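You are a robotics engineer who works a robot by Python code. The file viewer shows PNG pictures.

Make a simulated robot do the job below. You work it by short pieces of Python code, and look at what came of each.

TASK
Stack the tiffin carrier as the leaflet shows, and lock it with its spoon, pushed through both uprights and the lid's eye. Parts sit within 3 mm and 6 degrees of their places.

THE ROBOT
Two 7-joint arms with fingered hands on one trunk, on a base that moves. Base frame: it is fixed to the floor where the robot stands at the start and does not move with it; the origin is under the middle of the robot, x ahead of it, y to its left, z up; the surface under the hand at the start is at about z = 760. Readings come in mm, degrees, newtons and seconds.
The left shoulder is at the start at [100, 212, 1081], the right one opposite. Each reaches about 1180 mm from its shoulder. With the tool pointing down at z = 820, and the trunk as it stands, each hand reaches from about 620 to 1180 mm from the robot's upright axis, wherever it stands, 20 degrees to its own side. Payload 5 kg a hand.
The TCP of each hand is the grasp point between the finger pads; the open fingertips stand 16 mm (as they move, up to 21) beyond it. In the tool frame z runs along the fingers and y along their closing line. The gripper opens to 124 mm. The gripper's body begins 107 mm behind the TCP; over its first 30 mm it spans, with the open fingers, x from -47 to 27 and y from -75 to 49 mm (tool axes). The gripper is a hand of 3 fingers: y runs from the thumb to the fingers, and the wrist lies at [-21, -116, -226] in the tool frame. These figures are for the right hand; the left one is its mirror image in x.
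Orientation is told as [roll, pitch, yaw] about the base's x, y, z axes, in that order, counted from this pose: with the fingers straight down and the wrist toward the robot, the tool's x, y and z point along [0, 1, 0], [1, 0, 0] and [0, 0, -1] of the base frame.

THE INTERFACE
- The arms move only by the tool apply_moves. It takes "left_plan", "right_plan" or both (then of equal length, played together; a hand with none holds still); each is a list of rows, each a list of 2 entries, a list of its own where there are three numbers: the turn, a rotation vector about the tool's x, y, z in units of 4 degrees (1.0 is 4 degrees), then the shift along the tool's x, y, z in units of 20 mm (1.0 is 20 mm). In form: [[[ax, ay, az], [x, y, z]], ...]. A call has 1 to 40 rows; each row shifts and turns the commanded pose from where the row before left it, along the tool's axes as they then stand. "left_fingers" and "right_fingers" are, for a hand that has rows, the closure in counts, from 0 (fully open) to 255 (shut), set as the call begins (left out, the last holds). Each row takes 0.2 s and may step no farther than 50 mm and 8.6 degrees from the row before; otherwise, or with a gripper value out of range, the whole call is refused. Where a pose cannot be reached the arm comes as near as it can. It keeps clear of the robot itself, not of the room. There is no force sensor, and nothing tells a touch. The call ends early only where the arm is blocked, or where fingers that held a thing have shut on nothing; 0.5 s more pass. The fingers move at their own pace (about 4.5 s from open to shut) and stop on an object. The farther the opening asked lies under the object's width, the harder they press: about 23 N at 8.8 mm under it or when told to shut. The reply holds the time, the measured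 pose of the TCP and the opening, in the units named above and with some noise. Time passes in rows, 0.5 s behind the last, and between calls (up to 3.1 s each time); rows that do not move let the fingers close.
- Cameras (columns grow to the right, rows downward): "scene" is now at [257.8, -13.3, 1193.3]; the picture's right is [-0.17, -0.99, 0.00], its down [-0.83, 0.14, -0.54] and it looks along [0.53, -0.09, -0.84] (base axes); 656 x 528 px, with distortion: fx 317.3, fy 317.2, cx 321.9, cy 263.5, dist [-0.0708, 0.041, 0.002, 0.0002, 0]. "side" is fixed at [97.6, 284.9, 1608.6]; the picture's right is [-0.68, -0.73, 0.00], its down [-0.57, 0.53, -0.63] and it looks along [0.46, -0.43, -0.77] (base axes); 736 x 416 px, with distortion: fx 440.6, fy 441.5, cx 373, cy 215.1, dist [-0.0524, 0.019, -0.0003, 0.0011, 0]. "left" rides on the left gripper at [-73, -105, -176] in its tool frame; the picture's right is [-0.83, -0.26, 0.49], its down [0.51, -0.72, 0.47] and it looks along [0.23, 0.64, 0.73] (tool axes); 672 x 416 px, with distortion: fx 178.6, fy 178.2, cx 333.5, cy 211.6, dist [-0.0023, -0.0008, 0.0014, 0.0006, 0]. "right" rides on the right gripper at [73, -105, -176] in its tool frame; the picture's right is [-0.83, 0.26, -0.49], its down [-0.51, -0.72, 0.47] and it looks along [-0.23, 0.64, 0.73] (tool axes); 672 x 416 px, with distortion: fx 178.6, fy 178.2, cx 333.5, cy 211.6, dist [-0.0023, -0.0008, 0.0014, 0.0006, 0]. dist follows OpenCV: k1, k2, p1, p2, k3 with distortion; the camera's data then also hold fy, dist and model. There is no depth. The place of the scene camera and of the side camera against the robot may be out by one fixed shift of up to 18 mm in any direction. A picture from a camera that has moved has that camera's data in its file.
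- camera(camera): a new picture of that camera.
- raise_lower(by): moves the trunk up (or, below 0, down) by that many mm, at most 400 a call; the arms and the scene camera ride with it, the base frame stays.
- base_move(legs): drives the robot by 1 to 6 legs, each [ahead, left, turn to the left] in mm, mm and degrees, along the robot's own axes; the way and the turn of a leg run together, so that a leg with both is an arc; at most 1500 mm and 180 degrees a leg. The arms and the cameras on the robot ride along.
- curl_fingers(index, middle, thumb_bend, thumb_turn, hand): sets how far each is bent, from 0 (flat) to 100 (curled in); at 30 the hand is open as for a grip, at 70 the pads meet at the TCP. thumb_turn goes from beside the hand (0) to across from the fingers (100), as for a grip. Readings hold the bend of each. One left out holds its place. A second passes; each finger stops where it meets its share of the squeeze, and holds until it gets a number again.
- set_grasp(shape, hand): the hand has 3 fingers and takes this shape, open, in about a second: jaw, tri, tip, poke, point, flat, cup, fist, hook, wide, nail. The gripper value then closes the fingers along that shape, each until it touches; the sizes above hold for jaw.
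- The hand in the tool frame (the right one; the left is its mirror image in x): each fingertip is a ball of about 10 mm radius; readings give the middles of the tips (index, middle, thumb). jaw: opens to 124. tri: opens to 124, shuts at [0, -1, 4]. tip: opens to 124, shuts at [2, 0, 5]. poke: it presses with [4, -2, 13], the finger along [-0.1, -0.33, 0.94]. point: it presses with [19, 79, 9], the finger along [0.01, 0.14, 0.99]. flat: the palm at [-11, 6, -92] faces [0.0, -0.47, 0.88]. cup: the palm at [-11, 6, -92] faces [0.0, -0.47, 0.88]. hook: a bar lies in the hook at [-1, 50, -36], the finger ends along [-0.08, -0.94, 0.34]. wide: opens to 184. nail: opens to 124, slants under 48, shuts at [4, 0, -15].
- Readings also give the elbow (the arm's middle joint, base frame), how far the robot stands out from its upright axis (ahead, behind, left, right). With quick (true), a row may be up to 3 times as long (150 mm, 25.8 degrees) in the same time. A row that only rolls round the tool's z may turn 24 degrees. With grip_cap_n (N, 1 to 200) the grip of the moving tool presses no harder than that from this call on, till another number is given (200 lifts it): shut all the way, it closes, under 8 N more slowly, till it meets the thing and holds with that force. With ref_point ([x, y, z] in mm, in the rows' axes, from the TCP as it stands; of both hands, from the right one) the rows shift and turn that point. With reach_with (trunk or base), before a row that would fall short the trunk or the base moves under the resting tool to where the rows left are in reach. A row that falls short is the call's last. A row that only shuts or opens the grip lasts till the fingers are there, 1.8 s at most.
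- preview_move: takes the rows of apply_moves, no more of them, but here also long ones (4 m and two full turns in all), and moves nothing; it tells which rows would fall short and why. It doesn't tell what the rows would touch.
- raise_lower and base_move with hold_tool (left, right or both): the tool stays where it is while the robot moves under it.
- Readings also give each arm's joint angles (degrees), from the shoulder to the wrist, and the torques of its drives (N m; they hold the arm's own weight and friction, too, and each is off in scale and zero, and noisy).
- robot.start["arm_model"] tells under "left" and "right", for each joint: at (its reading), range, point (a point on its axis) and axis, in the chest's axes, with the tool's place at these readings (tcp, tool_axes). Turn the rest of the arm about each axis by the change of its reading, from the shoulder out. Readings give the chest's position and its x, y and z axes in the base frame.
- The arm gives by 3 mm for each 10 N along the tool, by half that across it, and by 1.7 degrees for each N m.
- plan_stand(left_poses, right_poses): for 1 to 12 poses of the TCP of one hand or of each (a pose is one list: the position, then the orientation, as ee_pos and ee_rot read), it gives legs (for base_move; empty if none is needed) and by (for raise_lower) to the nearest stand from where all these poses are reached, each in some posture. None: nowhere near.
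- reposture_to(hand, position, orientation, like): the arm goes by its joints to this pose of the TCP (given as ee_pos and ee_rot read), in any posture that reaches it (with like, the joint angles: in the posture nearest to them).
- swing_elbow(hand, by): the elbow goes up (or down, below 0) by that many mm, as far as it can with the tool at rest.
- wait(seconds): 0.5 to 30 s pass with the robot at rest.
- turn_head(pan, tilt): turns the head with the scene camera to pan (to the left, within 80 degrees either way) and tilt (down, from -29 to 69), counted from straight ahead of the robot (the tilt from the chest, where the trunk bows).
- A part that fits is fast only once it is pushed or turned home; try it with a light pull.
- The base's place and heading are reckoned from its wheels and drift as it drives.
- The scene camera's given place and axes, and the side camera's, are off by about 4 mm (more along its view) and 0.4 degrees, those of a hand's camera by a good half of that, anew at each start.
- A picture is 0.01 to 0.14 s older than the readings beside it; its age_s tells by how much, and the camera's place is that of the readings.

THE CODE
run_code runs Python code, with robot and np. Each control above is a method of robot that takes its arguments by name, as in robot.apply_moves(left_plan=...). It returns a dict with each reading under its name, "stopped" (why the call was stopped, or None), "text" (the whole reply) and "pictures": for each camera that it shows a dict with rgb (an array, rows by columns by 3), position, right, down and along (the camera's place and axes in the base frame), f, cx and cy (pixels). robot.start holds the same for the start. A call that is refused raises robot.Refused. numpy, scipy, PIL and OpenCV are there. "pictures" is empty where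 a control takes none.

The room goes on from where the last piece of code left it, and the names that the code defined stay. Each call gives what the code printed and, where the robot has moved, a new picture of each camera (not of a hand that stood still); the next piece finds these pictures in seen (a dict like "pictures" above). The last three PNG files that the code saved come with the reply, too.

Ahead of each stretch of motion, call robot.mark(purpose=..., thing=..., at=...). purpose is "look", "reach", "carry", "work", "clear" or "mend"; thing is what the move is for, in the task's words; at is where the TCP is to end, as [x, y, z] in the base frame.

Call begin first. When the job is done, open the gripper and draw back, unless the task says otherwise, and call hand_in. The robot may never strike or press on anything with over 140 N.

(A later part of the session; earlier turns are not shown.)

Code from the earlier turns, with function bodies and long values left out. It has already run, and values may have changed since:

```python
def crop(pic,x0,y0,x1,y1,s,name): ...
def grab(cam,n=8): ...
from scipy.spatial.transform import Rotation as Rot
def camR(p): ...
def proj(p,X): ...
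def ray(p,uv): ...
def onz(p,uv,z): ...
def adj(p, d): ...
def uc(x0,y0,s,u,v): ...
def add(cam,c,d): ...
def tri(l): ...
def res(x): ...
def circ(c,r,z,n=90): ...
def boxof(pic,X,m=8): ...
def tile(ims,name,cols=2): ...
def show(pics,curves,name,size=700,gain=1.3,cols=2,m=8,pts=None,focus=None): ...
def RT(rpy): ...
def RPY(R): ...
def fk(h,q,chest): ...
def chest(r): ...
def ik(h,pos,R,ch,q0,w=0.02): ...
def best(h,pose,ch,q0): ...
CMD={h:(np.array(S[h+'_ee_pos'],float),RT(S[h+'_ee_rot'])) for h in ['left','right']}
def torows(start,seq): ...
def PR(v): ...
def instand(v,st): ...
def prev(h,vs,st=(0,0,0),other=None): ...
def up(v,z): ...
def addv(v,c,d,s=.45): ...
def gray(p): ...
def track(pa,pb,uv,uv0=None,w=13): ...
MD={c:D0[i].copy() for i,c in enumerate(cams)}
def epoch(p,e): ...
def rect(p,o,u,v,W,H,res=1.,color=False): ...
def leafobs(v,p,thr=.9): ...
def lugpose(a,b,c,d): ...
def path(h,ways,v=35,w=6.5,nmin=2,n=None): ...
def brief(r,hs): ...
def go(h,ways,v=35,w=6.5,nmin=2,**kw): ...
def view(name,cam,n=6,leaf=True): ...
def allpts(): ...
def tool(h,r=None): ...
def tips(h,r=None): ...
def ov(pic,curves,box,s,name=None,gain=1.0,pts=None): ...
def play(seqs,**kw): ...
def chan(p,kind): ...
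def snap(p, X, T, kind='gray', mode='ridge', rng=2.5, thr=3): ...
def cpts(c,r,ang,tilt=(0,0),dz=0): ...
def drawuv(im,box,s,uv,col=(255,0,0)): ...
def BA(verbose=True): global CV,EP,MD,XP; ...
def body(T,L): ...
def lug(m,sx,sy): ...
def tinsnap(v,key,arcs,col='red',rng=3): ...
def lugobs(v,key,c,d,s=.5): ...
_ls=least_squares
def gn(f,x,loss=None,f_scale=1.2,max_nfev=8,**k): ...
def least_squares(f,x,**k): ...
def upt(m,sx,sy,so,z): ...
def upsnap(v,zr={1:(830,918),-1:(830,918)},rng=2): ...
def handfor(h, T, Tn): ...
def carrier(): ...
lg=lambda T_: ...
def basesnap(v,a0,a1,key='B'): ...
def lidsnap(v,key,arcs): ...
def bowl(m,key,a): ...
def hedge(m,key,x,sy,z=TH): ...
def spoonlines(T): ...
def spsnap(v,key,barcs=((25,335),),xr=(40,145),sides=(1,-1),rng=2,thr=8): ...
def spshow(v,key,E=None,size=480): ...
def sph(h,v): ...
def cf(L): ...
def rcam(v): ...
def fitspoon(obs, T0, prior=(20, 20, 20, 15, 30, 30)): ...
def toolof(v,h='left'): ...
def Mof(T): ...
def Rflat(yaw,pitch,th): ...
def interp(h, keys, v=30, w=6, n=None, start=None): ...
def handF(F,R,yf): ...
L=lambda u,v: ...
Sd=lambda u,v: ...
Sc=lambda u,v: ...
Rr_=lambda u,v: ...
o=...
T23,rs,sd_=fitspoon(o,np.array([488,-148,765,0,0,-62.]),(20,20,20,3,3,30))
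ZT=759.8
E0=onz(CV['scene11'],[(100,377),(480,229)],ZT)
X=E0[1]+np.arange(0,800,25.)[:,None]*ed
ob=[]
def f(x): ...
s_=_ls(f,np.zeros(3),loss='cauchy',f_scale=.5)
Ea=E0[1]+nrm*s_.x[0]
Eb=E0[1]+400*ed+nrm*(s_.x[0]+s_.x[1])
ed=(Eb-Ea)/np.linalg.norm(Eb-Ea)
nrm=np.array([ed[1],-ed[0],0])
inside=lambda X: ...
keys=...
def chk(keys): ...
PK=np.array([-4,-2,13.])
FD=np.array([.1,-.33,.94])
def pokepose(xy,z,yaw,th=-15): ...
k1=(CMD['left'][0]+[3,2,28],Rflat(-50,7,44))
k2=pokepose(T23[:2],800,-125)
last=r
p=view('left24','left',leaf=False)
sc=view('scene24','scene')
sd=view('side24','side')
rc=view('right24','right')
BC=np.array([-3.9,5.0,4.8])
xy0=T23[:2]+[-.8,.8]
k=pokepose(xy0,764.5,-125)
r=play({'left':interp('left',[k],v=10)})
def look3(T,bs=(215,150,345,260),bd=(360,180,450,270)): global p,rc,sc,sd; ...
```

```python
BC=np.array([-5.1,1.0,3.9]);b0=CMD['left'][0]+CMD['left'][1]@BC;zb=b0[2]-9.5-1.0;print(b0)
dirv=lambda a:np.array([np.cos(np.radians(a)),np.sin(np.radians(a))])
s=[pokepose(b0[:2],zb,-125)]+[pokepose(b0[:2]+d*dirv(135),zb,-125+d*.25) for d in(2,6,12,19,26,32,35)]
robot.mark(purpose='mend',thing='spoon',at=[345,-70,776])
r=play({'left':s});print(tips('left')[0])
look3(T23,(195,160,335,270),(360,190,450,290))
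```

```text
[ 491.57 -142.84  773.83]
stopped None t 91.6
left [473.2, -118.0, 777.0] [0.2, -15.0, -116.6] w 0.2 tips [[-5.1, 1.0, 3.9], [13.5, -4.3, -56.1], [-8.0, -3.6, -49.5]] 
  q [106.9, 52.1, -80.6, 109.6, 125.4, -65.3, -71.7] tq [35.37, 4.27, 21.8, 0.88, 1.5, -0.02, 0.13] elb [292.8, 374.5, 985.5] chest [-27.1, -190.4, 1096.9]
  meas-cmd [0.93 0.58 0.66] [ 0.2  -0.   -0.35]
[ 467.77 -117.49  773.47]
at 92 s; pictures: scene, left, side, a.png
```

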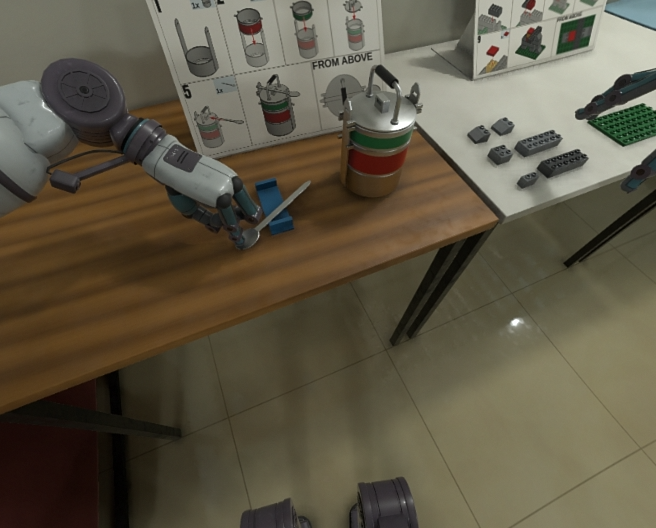

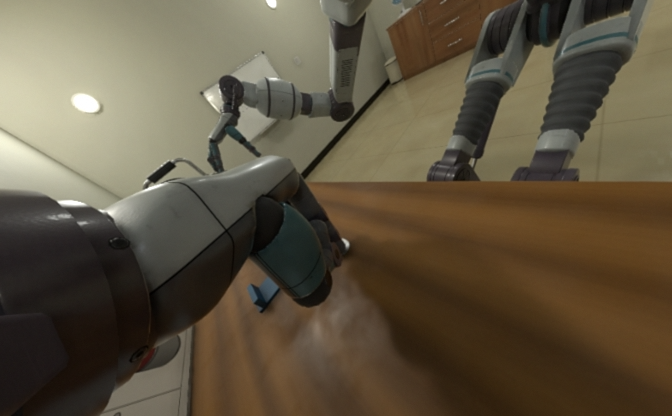

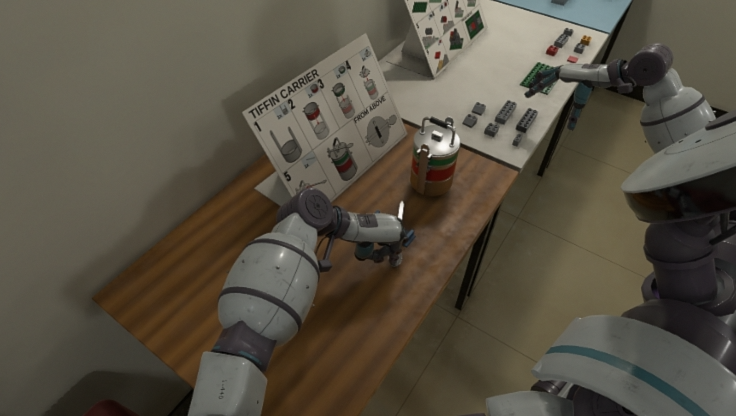

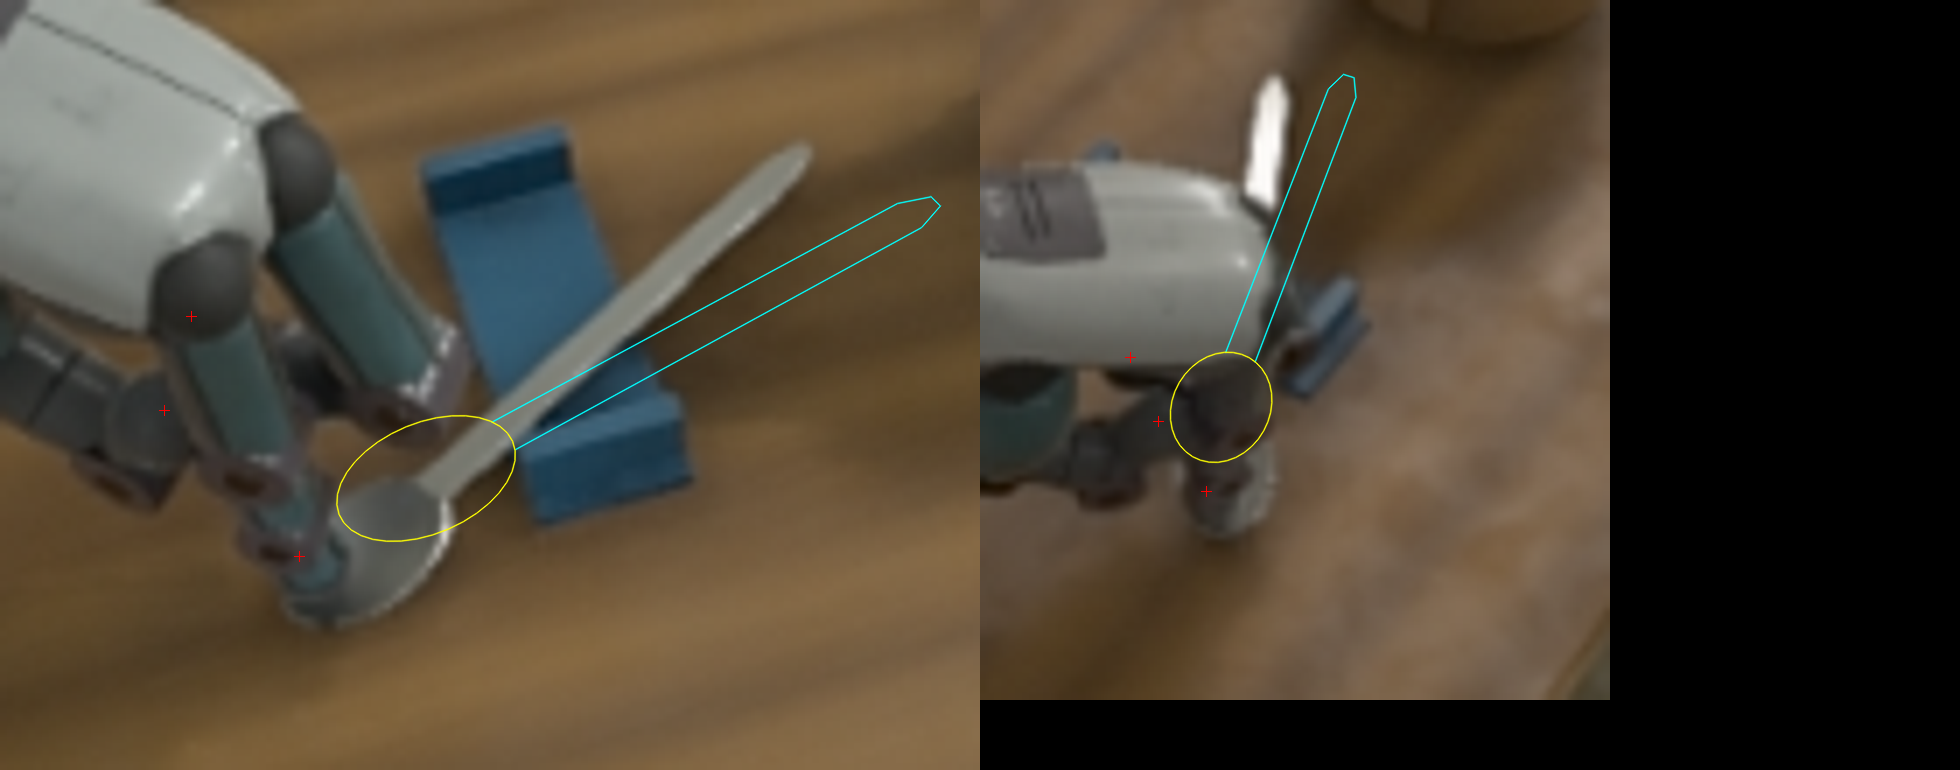

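```python
Sc=lambda u,v:uc(195,160,7,u,v);Sd=lambda u,v:uc(360,190,7,u-980,v)
o=[(sc,'tip',Sc(808,146)),(sd,'tip',Sd(1275,78)),(sc,'e+',Sc(418,476)),(sc,'e+',Sc(620,285))]+[(sc,'bowl',Sc(*u)) for u in[(283,595),(330,628),(400,598),(450,530),(370,484)]]+[(sd,'bowl',Sd(*u)) for u in[(1225,541),(1276,485)]]
T25,rs,sd_=fitspoon(o,np.array([475,-128,765,0,0,-50.]),(20,20,20,20,20,30));print(T25,rs,sd_)
print('yaw,pitch,roll',Rot.from_matrix(Mof(T25)).as_euler('ZYX',degrees=True));print(body(T25,[[0,0,0],[-23,0,0],[45,0,0],[159,0,0]]));print((tips('left')[0]-T25[:3])@Mof(T25))
ov(rc,spoonlines(T25),(0,60,110,160),8,'b.png',1.3);
```

```text
[ 472.25 -131.76  764.71   -2.37   -6.35  -50.78] [-0.21 -0.13 -0.   -0.12 -0.2  -0.74 -0.19 -0.   -0.23  0.26 -0.05  0.91  0.11] [1.1  0.53 1.52 2.21 2.63 0.43]
yaw,pitch,roll [-50.95  -5.85   3.43]
[[ 472.25 -131.76  764.71]
 [ 457.84 -113.99  762.37]
 [ 500.45 -166.53  769.29]
 [ 571.9  -254.6   780.91]]
[-12.94   6.1    9.79]
at 92 s; pictures: b.png
```

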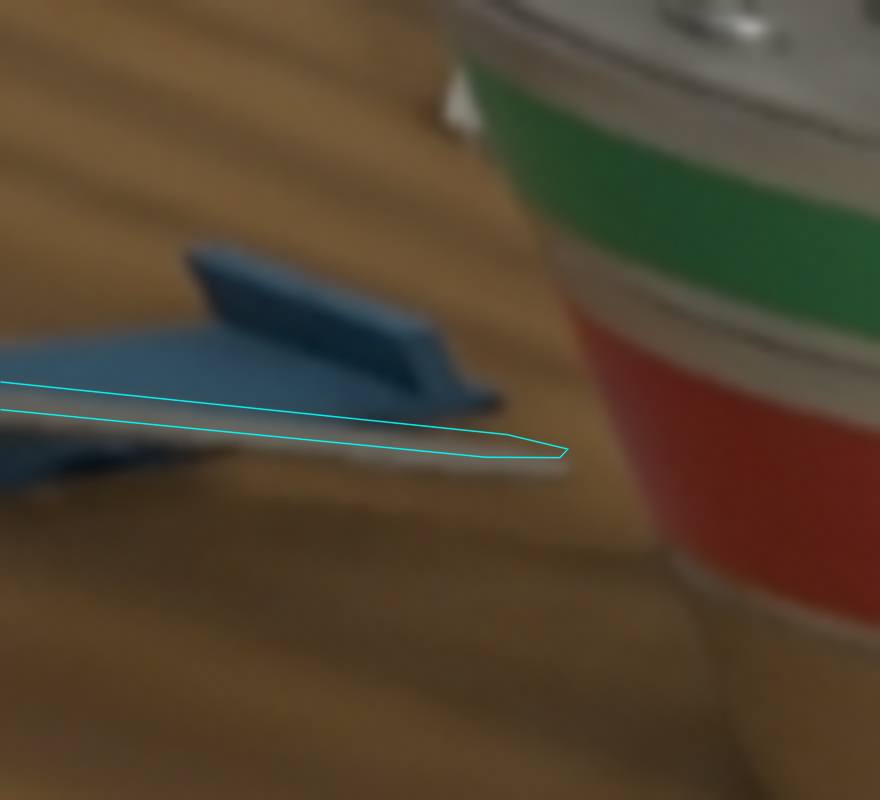

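```python
b1=CMD['left'][0]+CMD['left'][1]@BC;y1=-125+35*.25
s=[pokepose(b1[:2]+d*dirv(160),zb-.5,y1+d*.25) for d in(4,13,24,34,40)]
r=play({'left':s});print(tips('left')[0])
look3(T25,(185,170,325,280),(360,190,450,300))
```

```text
stopped None t 92.9
left [434.6, -103.4, 774.6] [0.3, -14.8, -106.4] w 0.2 tips [[-5.1, 1.0, 3.9], [13.5, -4.3, -56.1], [-8.0, -3.6, -49.5]] 
  q [106.0, 59.7, -81.8, 119.3, 120.9, -55.2, -62.6] tq [29.81, 6.76, 22.12, 1.15, 1.24, 0.19, 0.03] elb [250.6, 419.8, 997.2] chest [-27.1, -190.5, 1096.7]
  meas-cmd [-0.09  0.54 -1.24] [ 0.3   0.2  -0.15]
[ 429.17 -103.86  771.06]
at 93 s; pictures: scene, left, side, a.png
```

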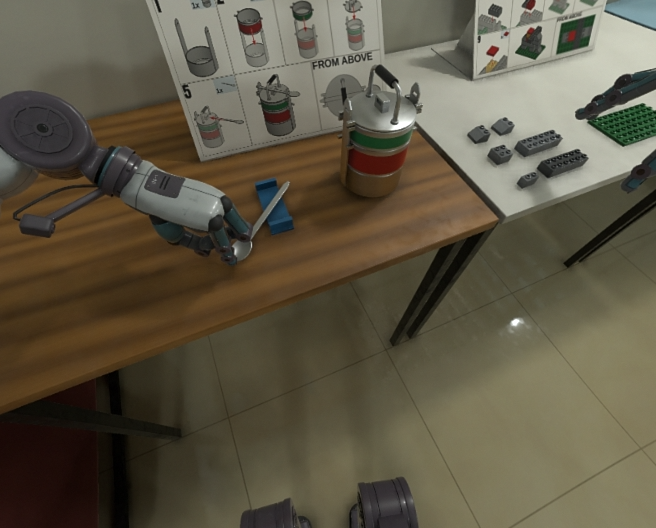

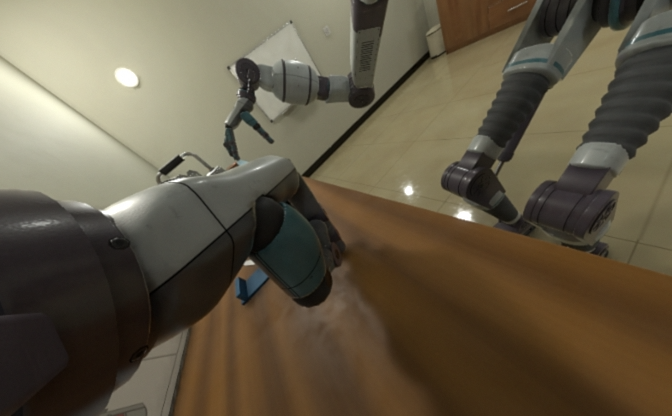

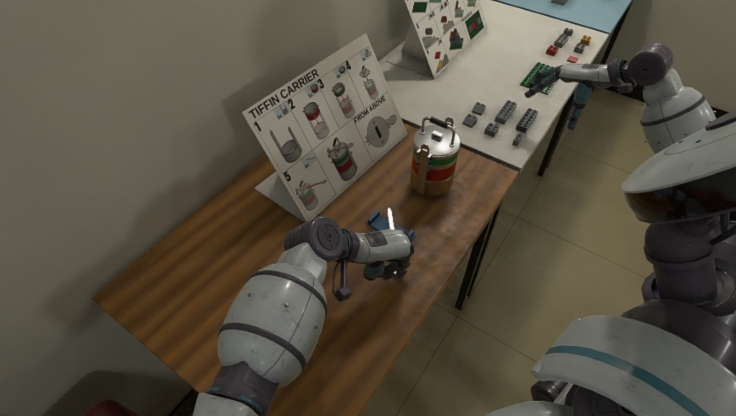

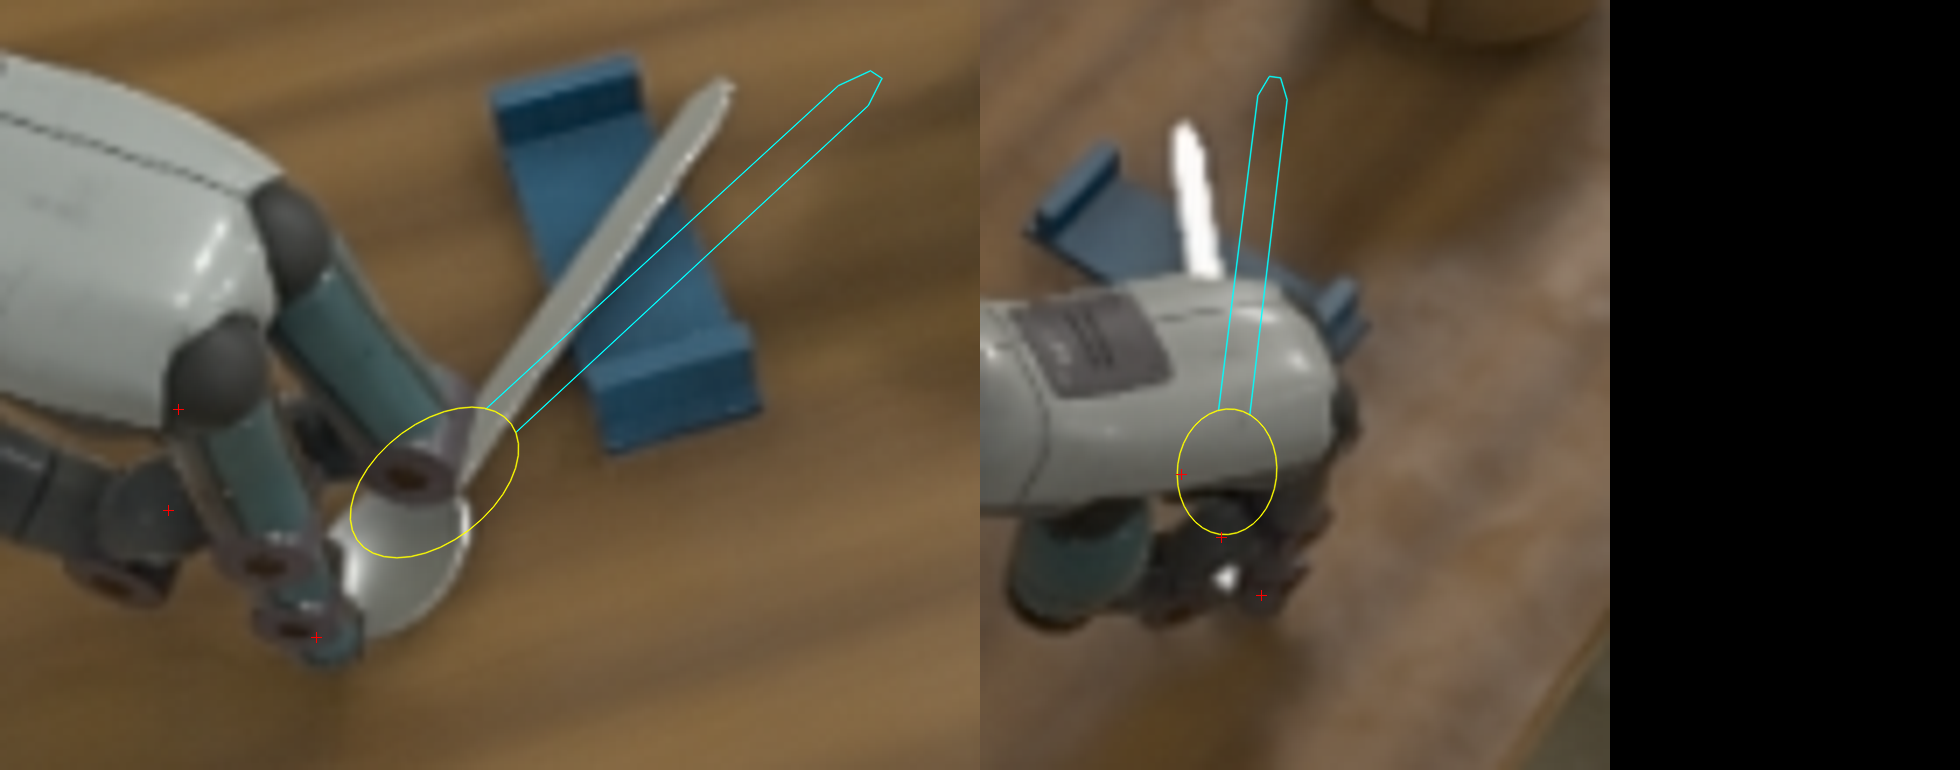

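```python
T26=np.array([449,-115,764.7,0,-6,-35.])
look3(T26,(190,140,340,270),(340,170,450,280))
ov(p,spoonlines(T26),boxof(p,np.vstack(spoonlines(T26)),40),5,'b.png',1.3)
ov(rc,spoonlines(T26),(0,0,672,416),2,'c.png',1.0)
print(inside([[449,-115]]), Ea, nrm)
```

```text
Traceback (most recent call last):
  File "code68", line 5, in <module>
    print(inside([[449,-115]]), Ea, nrm)
          ~~~~~~^^^^^^^^^^^^^^
  File "code61", line 16, in <lambda>
    inside=lambda X:(np.atleast_2d(X)-Ea)@nrm
                     ~~~~~~~~~~~~~~~~^~~
ValueError: operands could not be broadcast together with shapes (1,2) (3,)
at 93 s; pictures: b.png, c.png
```

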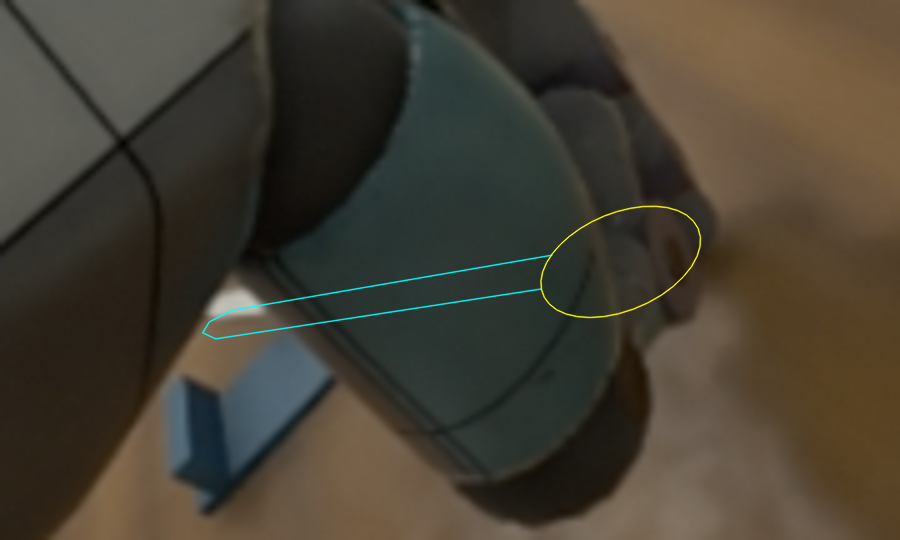

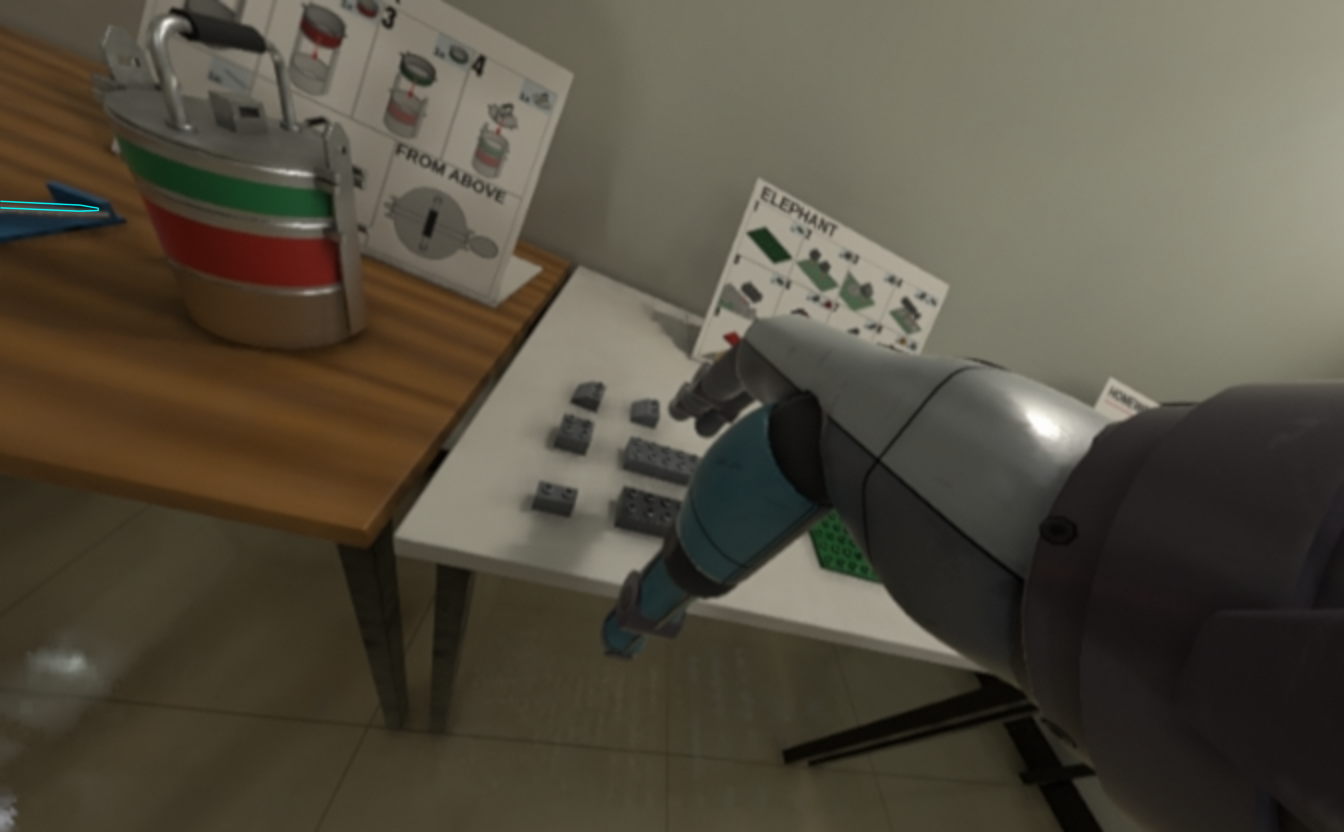

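```python
look3(T26,(180,160,340,300),(330,170,450,280))
ov(sc,[],(0,0,656,528),2,'b.png',1.0)
ov(sd,[],(0,0,736,416),2,'c.png',1.0)
print(inside([[449,-115,760]]), Ea, nrm)
```

```text
[108.91] [ 430.2  -529.46  759.8 ] [0.98 0.22 0.  ]
at 93 s; pictures: b.png, c.png
```

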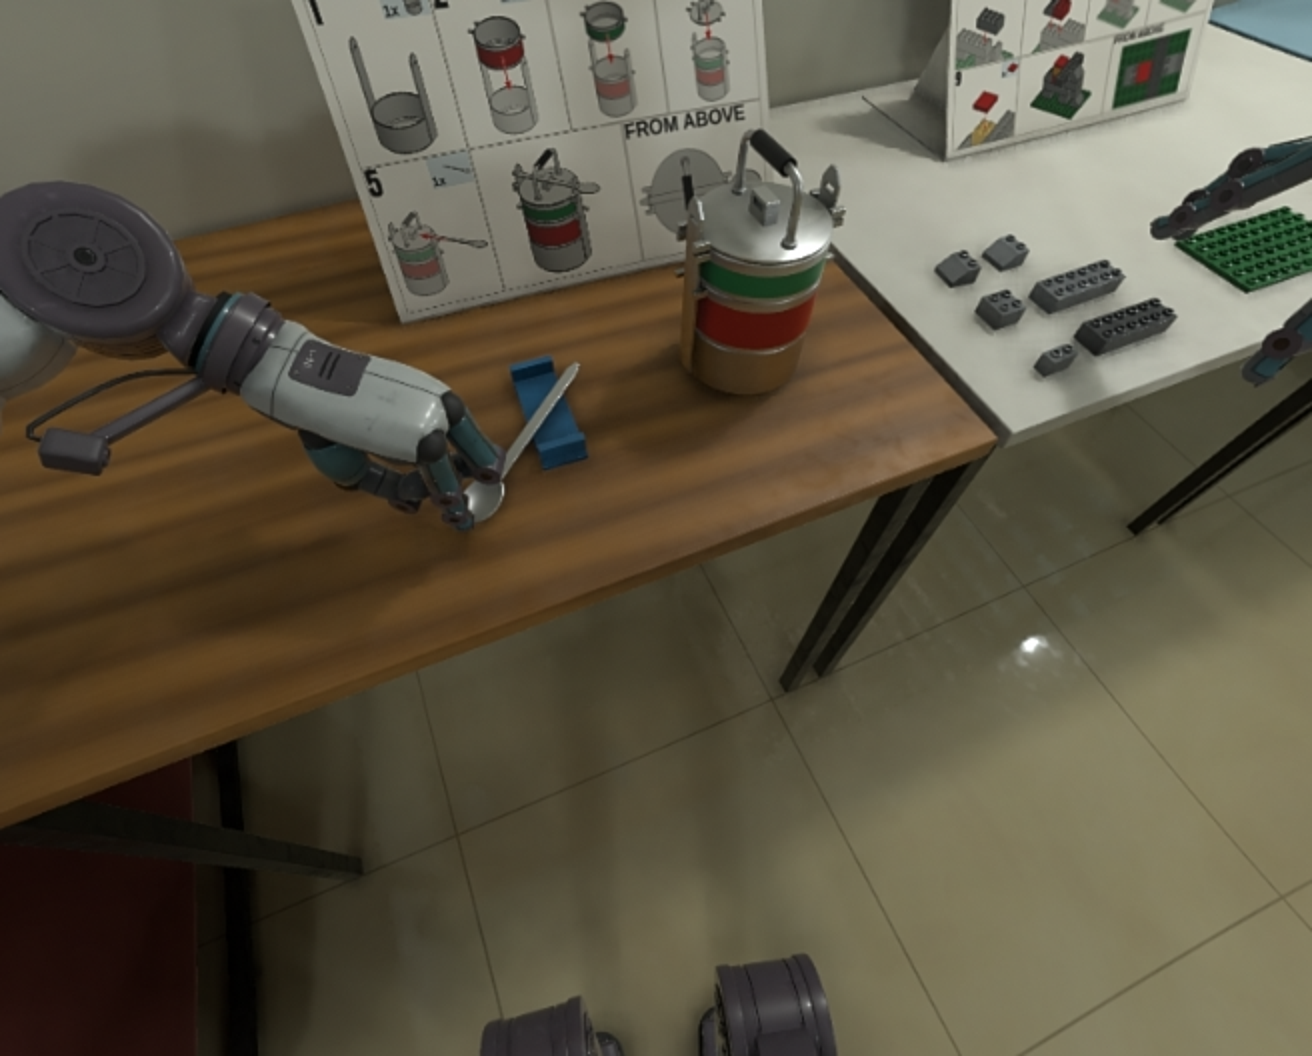

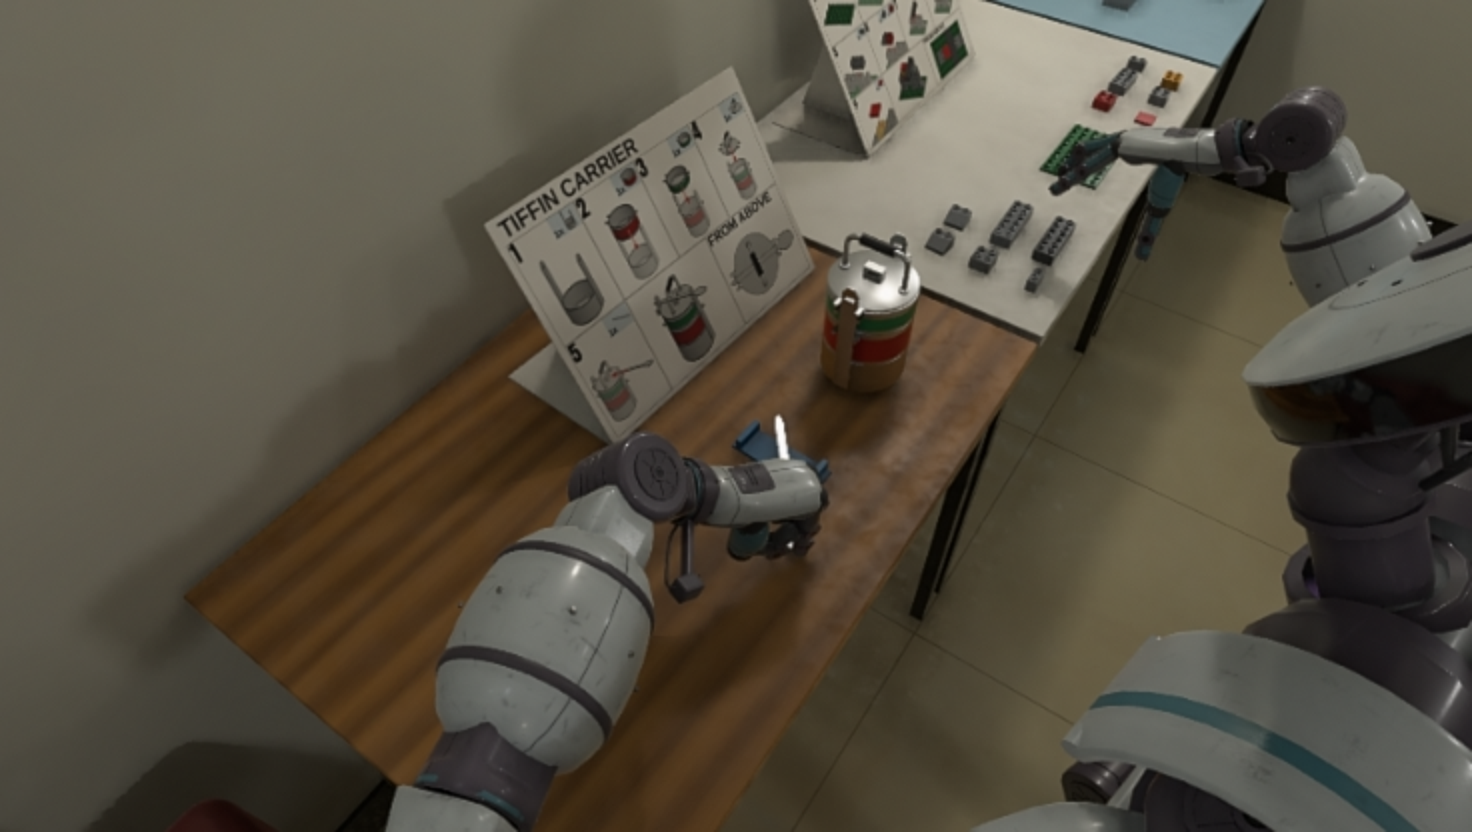

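View a.png

```text
The path a.png is not an absolute path, it should start with `/`. Maybe you meant /a.png?
```

```python
look3(T26,(205,165,315,280),(350,190,440,300))
```

```text
at 93 s; pictures: a.png
```

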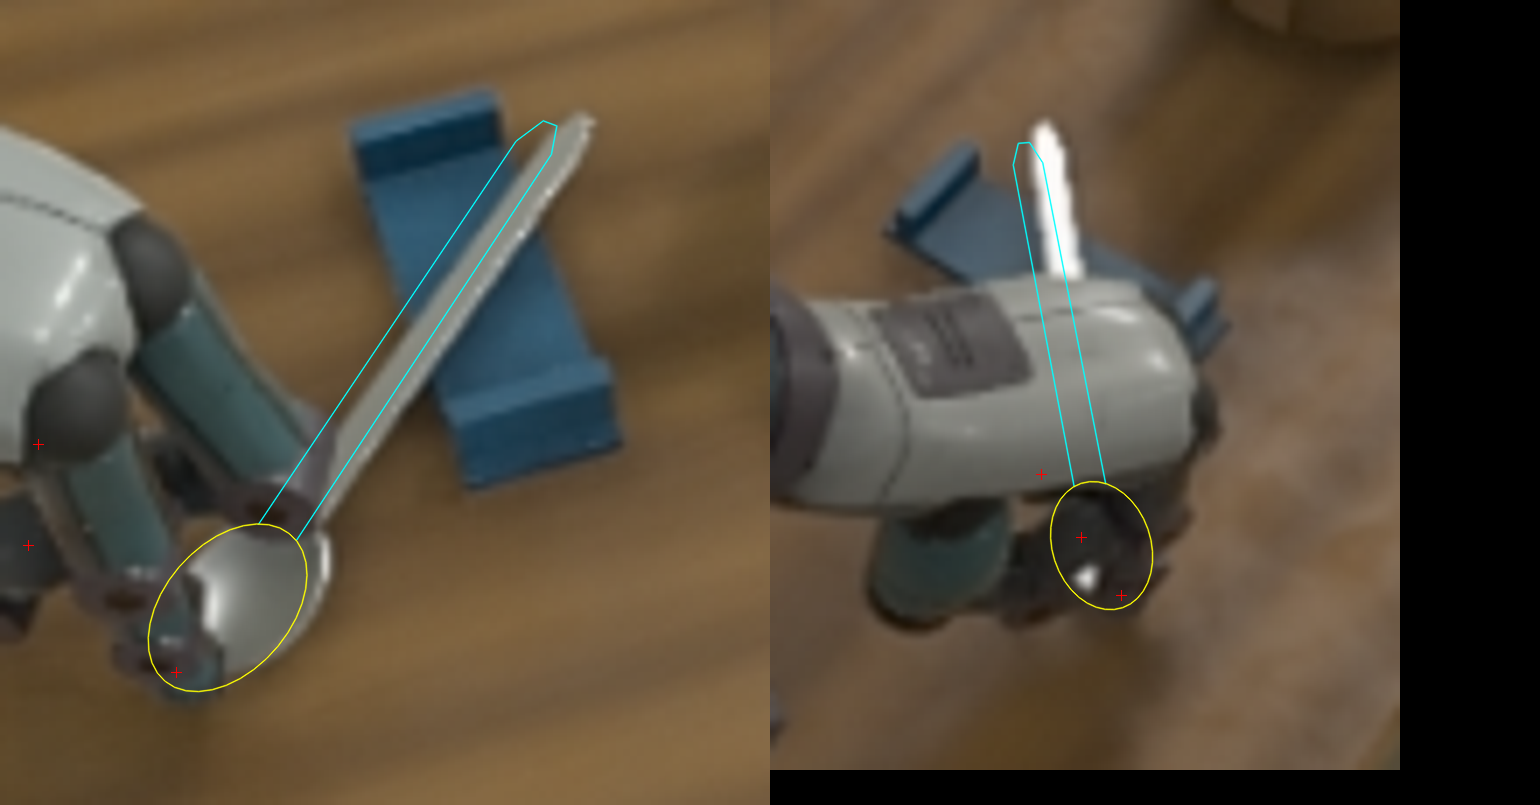

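```python
S=lambda u,v:uc(205,165,7,u,v);D=lambda u,v:uc(350,190,7,u-770,v)
obs=[(sc,'tip',S(587,116)),(sd,'tip',D(1044,122)),(sd,'mid',D(1064,265)),(sc,'e-',S(433,372)),(sc,'e+',S(412,318)),(sc,'e-',S(535,228)),(sc,'e-',S(340,505)),(sc,'bowl',S(331,565)),(sc,'bowl',S(310,625)),(sc,'bowl',S(270,665)),(sc,'bowl',S(232,678)),(sc,'bowl',S(205,560))]
T26,res,sg=fitspoon(obs,T26,(20,20,1,5,30,30));print(T26,res.round(1),sg.round(1))
print({k:v for k,v in last.items() if k.startswith('left')})
print([ (j['range']) for j in robot.start['arm_model']['left']['joints']] if 'joints' in robot.start['arm_model']['left'] else robot.start['arm_model']['left'])
pp=body(T26,[40,0,0])[0] if np.ndim(body(T26,[40,0,0]))>1 else body(T26,[40,0,0]);print(pp)
chk([PR([pp[0],pp[1],810,0,0,T26[5]-90]),PR([pp[0],pp[1],757,0,0,T26[5]-90]),PR([pp[0],pp[1],860,0,0,T26[5]-90]),PR([470,-250,930,0,0,-50]),PR([470,-400,930,0,0,0]),PR([*cf([0,-200,930]),0,0,12.3]),PR([*cf([0,-75,930]),0,0,12.3])])
print()
chk([PR([pp[0],pp[1],810,0,0,-30]),PR([pp[0],pp[1],810,0,0,T26[5]+90]),PR([pp[0],pp[1],757,0,0,T26[5]+90]),PR([*cf([0,200,930]),0,0,12.3]),PR([*cf([0,75,930]),0,0,12.3])])
```

```text
[ 451.61 -121.    764.2    -0.83   -6.4   -36.71] [-0.1 -0.1  0.1  0.6 -0.4  0.2 -1.2  0.5 -0.  -0.3 -0.1  0.2 -0.1 -0.4] [1.  0.6 1.1 3.  2.2 0.4]
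{'left_ee_pos': [434.6, -103.4, 774.6], 'left_ee_rot': [0.3, -14.8, -106.4], 'left_gripper_width': 0.2, 'left_shape': 'poke', 'left_bend': [71.0, 93.0, 100.0, 100.0], 'left_fingertips': [[-5.1, 1.0, 3.9], [13.5, -4.3, -56.1], [-8.0, -3.6, -49.5]], 'left_joint angles': [106.0, 59.7, -81.8, 119.3, 120.9, -55.2, -62.6], 'left_joint torques': [29.81, 6.76, 22.12, 1.15, 1.24, 0.19, 0.03], 'left_elbow': [250.6, 419.8, 997.2], "left joints allow a turn about the tool's z of": [150.0, -190.0]}
{'at': [112.22, 25.24, -35.5, 99.12, 44.51, -115.17, 40.38], 'range': [[-66.0, 170.0], [-23.0, 147.0], [-147.0, 147.0], [2.0, 144.0], [-164.0, 164.0], [-115.0, 115.0], [-172.0, 172.0]], 'point': [[20.0, 127.9, 0.0], [20.0, 211.7, 0.0], [140.2, 272.9, 49.1], [417.8, 396.9, 194.0], [417.3, 326.2, 321.5], [354.2, 150.1, 556.5], [406.9, 150.2, 540.8]], 'axis': [[0.0, -1.0, 0.0], [-0.3781, 0.0, 0.9258], [-0.8374, -0.4265, -0.342], [0.541, -0.7364, -0.4063], [0.2103, 0.5862, -0.7824], [-0.185, -0.762, -0.6206], [-0.9583, -0.0002, 0.2859]], 'slides': [False, False, False, False, False, False, False], 'tcp': [581.2, 128.8, 443.6], 'tool_axes': [[-0.0002, 1.0, -0.0002], [0.805, 0.0003, 0.5932], [0.5932, 0.0, -0.805]]}
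[ 483.46 -144.88  768.12]
Traceback (most recent call last):
  File "code71", line 7, in <module>
    chk([PR([pp[0],pp[1],810,0,0,T26[5]-90]),PR([pp[0],pp[1],757,0,0,T26[5]-90]),PR([pp[0],pp[1],860,0,0,T26[5]-90]),PR([470,-250,930,0,0,-50]),PR([470,-400,930,0,0,0]),PR([*cf([0,-200,930]),0,0,12.3]),PR([*cf([0,-75,930]),0,0,12.3])])
                                                                                                                                                                         ~~^^^^^^^^^^^^^^^^^^^^^^^^^^^^^^
  File "code8", line 8, in PR
    def PR(v): return (np.array(v[:3],float),RT(v[3:]))
                       ~~~~~~~~^^^^^^^^^^^^^
ValueError: setting an array element with a sequence. The requested array has an inhomogeneous shape after 1 dimensions. The detected shape was (3,) + inhomogeneous part.
at 93 s; pictures: none, as the robot has not moved
```

```python
c1=lambda *a:cf(list(a))[0]
chk([PR([pp[0],pp[1],810,0,0,T26[5]-90]),PR([pp[0],pp[1],757,0,0,T26[5]-90]),PR([pp[0],pp[1],860,0,0,T26[5]-90]),PR([470,-250,930,0,0,-50]),PR([470,-400,930,0,0,0]),PR([*c1(0,-200,920),0,0,12.3]),PR([*c1(0,-75,920),0,0,12.3])])
print()
chk([PR([pp[0],pp[1],810,0,0,-30]),PR([pp[0],pp[1],810,0,0,T26[5]+90]),PR([pp[0],pp[1],757,0,0,T26[5]+90]),PR([*c1(0,200,920),0,0,12.3]),PR([*c1(0,75,920),0,0,12.3])])
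print(c1(0,-200,920),c1(0,-75,920))
```

```text
[117.  44. -84. 110. 116. -74. -65.] 0.0 elbow [ 358.  324. 1029.] wrist [ 570.  -65. 1036.] cam [488. -17. 986.]
[113.  43. -87. 109. 113. -71. -67.] 0.0 elbow [ 355.  322. 1005.] wrist [570. -65. 983.] cam [488. -17. 933.]
[120.  44. -82. 110. 120. -77. -63.] 0.0 elbow [ 360.  324. 1051.] wrist [ 570.  -65. 1086.] cam [ 488.  -17. 1036.]
[131.  39. -85. 129.  72. -67.  45.] 0.0 elbow [ 384.  293. 1118.] wrist [ 412. -148. 1156.] cam [ 347. -216. 1106.]
[ 134.    8.  -88.  117.   63. -101.  106.] 0.0 elbow [ 463.   51. 1155.] wrist [ 354. -379. 1156.] cam [ 365. -473. 1106.]
[134. -14. -91.  72.  61. -95.  97.] 0.0 elbow [ 441. -132. 1142.] wrist [ 504. -571. 1146.] cam [ 534. -661. 1096.]
[134.   1. -90.  94.  61. -99. 103.] 0.0 elbow [ 465.   -6. 1147.] wrist [ 477. -449. 1146.] cam [ 508. -539. 1096.]

[110.  50. -79. 135.  51. -74.  57.] 0.0 elbow [312. 365. 996.] wrist [ 394.  -69. 1036.] cam [ 356. -156.  986.]
[ 128.   28.  -99.  127.   69. -115.  149.] 0.0 elbow [ 429.  213. 1096.] wrist [ 397. -225. 1036.] cam [ 479. -273.  986.]
[ 125.   27. -103.  125.   64. -113.  150.] 0.0 elbow [ 431.  209. 1066.] wrist [ 397. -225.  983.] cam [ 479. -273.  933.]
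[139.  34. -95. 127.  64. -95. 104.] 0.0 elbow [ 395.  261. 1175.] wrist [ 418. -180. 1146.] cam [ 449. -270. 1096.]
[138.  19. -95. 114.  65. -96. 107.] 0.0 elbow [ 445.  140. 1179.] wrist [ 445. -302. 1146.] cam [ 476. -392. 1096.]
[ 621.33 -567.21  920.  ] [ 594.66 -445.09  920.  ]
at 93 s; pictures: none, as the robot has not moved
```

```python
robot.mark(purpose='mend',thing='spoon',at=[481,-142,800])
P0,R0=CMD['left']
seq=[(P0+[0,0,d],R0) for d in (1.5,4,8)]
seq+=interp('left',[PR([455,-120,803,0,-8,-115]),PR([481,-142,802,0,0,-126.7])],start=seq[-1],n=6)
r=play({'left':seq})
r=robot.set_grasp(shape='nail',hand='left');last=r
print({k:v for k,v in r.items() if k.startswith('left')})
look3(T26,(205,165,315,280),(350,190,440,300))
ov(p,spoonlines(T26),(150,80,520,380),3,'b.png',1.3,tips('left'))
```

```text
Traceback (most recent call last):
  File "code73", line 5, in <module>
    r=play({'left':seq})
  File "code18", line 7, in play
    r=_play(seqs,**kw)
  File "code13", line 35, in play
    r=robot.apply_moves(**kw);last=r
Refused: row 4 steps farther than a row can; nothing moved
at 93 s; pictures: scene, side
```

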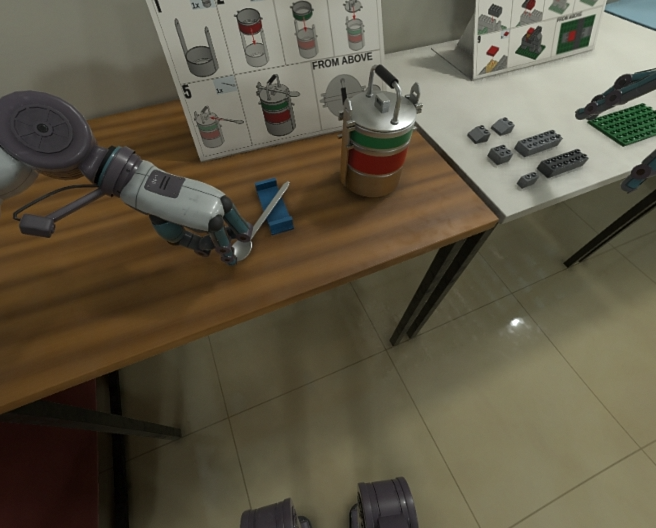

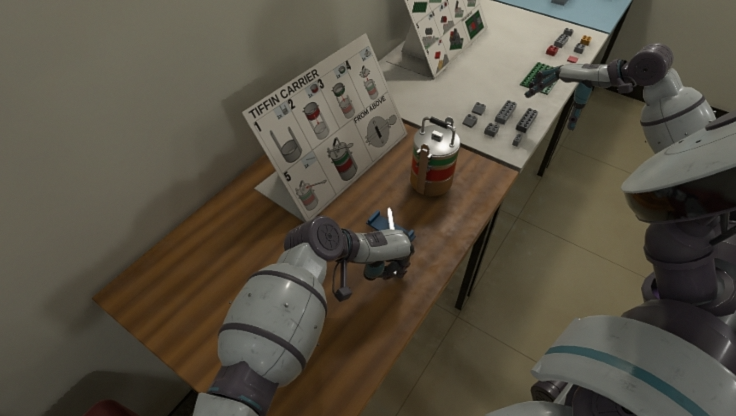

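```python
print(CMD['left'][0],RPY(CMD['left'][1]),P0,RPY(R0))
for P_,R_ in seq: print(P_,RPY(R_))
```

```text
[ 434.69 -103.94  775.84] [0. 0. 0.] [ 434.69 -103.94  775.84] [0. 0. 0.]
[ 434.69 -103.94  777.34] [0. 0. 0.]
[ 434.69 -103.94  779.84] [0. 0. 0.]
[ 434.69 -103.94  783.84] [0. 0. 0.]
[ 434.95 -104.15  789.19] [ -0.94  -2.31 -19.13]
[ 436.45 -105.31  795.23] [ -1.19  -5.34 -45.45]
[ 440.18 -108.24  799.87] [ -0.55  -7.59 -72.56]
[ 446.51 -113.24  802.34] [  0.08  -8.35 -96.05]
[ 454.43 -119.55  803.  ] [   0.03   -8.04 -113.95]
[ 481. -142.  802.] [   0.     0.  -126.7]
at 93 s; pictures: none, as the robot has not moved
```

```python
R0=np.array([[0,1,0],[1,0,0],[0,0,-1.]])
print(RPY(CMD['left'][1]),RPY(CMD['right'][1]))
import types,dis
def _gl(code):
    o={i.argval for i in dis.get_instructions(code) if i.opname=='LOAD_GLOBAL'}
    for k in code.co_consts:
        if isinstance(k,types.CodeType): o|=_gl(k)
    return o
_use={}
for _n,_f in list(globals().items()):
    if isinstance(_f,types.FunctionType) and _f.__globals__ is globals():
        for _g in _gl(_f.__code__):
            if _g in globals() and not isinstance(globals()[_g],(types.ModuleType,)) and (not callable(globals()[_g]) or len(_g)<3): _use.setdefault(_g,[]).append(_n)
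for k_,v_ in _use.items(): print(k_,v_[:8])
```

```text
[   0.    -15.   -106.25] [ 10. -14.   2.]
uc ['S', 'add', 'addv', 'lugobs', 'L', 'Sc', 'Rr_', 'Sd']
robot ['grab', 'prev', '_play']
gn ['least_squares', 'gn']
obs ['add']
ov ['show', 'tinsnap', 'upsnap', 'lidsnap', 'spshow', 'look3']
R0 ['RT', 'RPY']
AM ['fk', 'ik', 'best']
fk ['ik', 'best', 'f', 'chk']
RT ['best', 'PR', 'tool', 'toolof']
CMD ['prev', 'path', 'play', '_play', 'handfor', 'interp', 'f', 'chk']
PR ['prev', 'path', 'sph', 'rcam']
OB ['addv', 'BA', 'leafobs']
MD ['BA', 'view', 'look3']
cams ['BA']
V ['BA', 'view', 'toolof']
CV ['BA', 'view', 'tinsnap', 'upsnap', 'basesnap', 'lidsnap', 'spsnap', 'spshow']
PS ['BA']
XP ['BA', 'lugpose', 'allpts']
EP ['BA']
CU ['BA', 'tinsnap', 'lugobs', 'upsnap', 'basesnap', 'lidsnap', 'spsnap']
sig ['BA']
PM ['BA', 'tinsnap', 'upsnap', 'carrier', 'lg', 'basesnap', 'lidsnap', 'spoonlines']
lv ['leafobs']
LW ['leafobs']
LO ['leafobs']
lu ['leafobs']
LH ['leafobs']
FE ['leafobs']
REF ['leafobs']
LOG ['play']
last ['tool', 'tips', 'f', 'chk']
TH ['spoonlines', 'fitspoon']
SP ['sph']
pr ['rcam']
camL ['rcam']
S ['toolof']
ik ['f', 'chk']
Ea ['inside']
nrm ['inside']
BC ['pokepose']
sd ['look3']
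sc ['look3']
cf ['c1']
at 93 s; pictures: none, as the robot has not moved
```

```python
robot.mark(purpose='mend',thing='spoon',at=[481,-142,802])
Pa_,Ra_=CMD['left']
seq=[(Pa_+[0,0,d],Ra_) for d in (1.5,4,8)]
seq+=interp('left',[PR([450,-116,801,0,-10,-113]),PR([481,-142,802,0,0,-126.7])],start=seq[-1],n=6)
r=play({'left':seq})
r=robot.set_grasp(shape='nail',hand='left');last=r
print({k:v for k,v in r.items() if k.startswith('left')})
look3(T26,(205,165,315,280),(350,190,440,300))
ov(p,spoonlines(T26),(150,80,520,380),3,'b.png',1.3,tips('left'))
```

```text
stopped None t 95.2
left [481.8, -141.5, 801.1] [0.1, 0.0, -126.9] w 0.2 tips [[-5.1, 1.0, 3.9], [13.5, -4.3, -56.1], [-8.0, -3.6, -49.5]] 
  q [115.9, 44.1, -84.2, 110.2, 115.7, -74.0, -65.4] tq [41.76, 0.77, 23.61, 1.28, 1.21, 0.23, 0.2] elb [355.6, 328.7, 1021.7] chest [-25.5, -190.0, 1096.1]
  meas-cmd [ 0.8  0.5 -0.9] [ 0.1  0.  -0.2]
{'left_ee_pos': [481.7, -141.7, 801.1], 'left_ee_rot': [0.1, 0.0, -126.8], 'left_gripper_width': 112.1, 'left_shape': 'nail', 'left_bend': [33.0, 93.0, 34.0, 98.0], 'left_fingertips': [[-0.9, 65.5, 5.0], [13.5, -4.3, -56.1], [-1.1, -68.0, 2.7]], 'left_joint angles': [115.9, 44.1, -84.2, 110.3, 115.7, -73.9, -65.4], 'left_joint torques': [40.65, 1.31, 24.2, 0.88, 1.19, 0.22, 0.23], 'left_elbow': [356.2, 330.0, 1020.8]}
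at 96 s; pictures: scene, left, side, a.png, b.png
```

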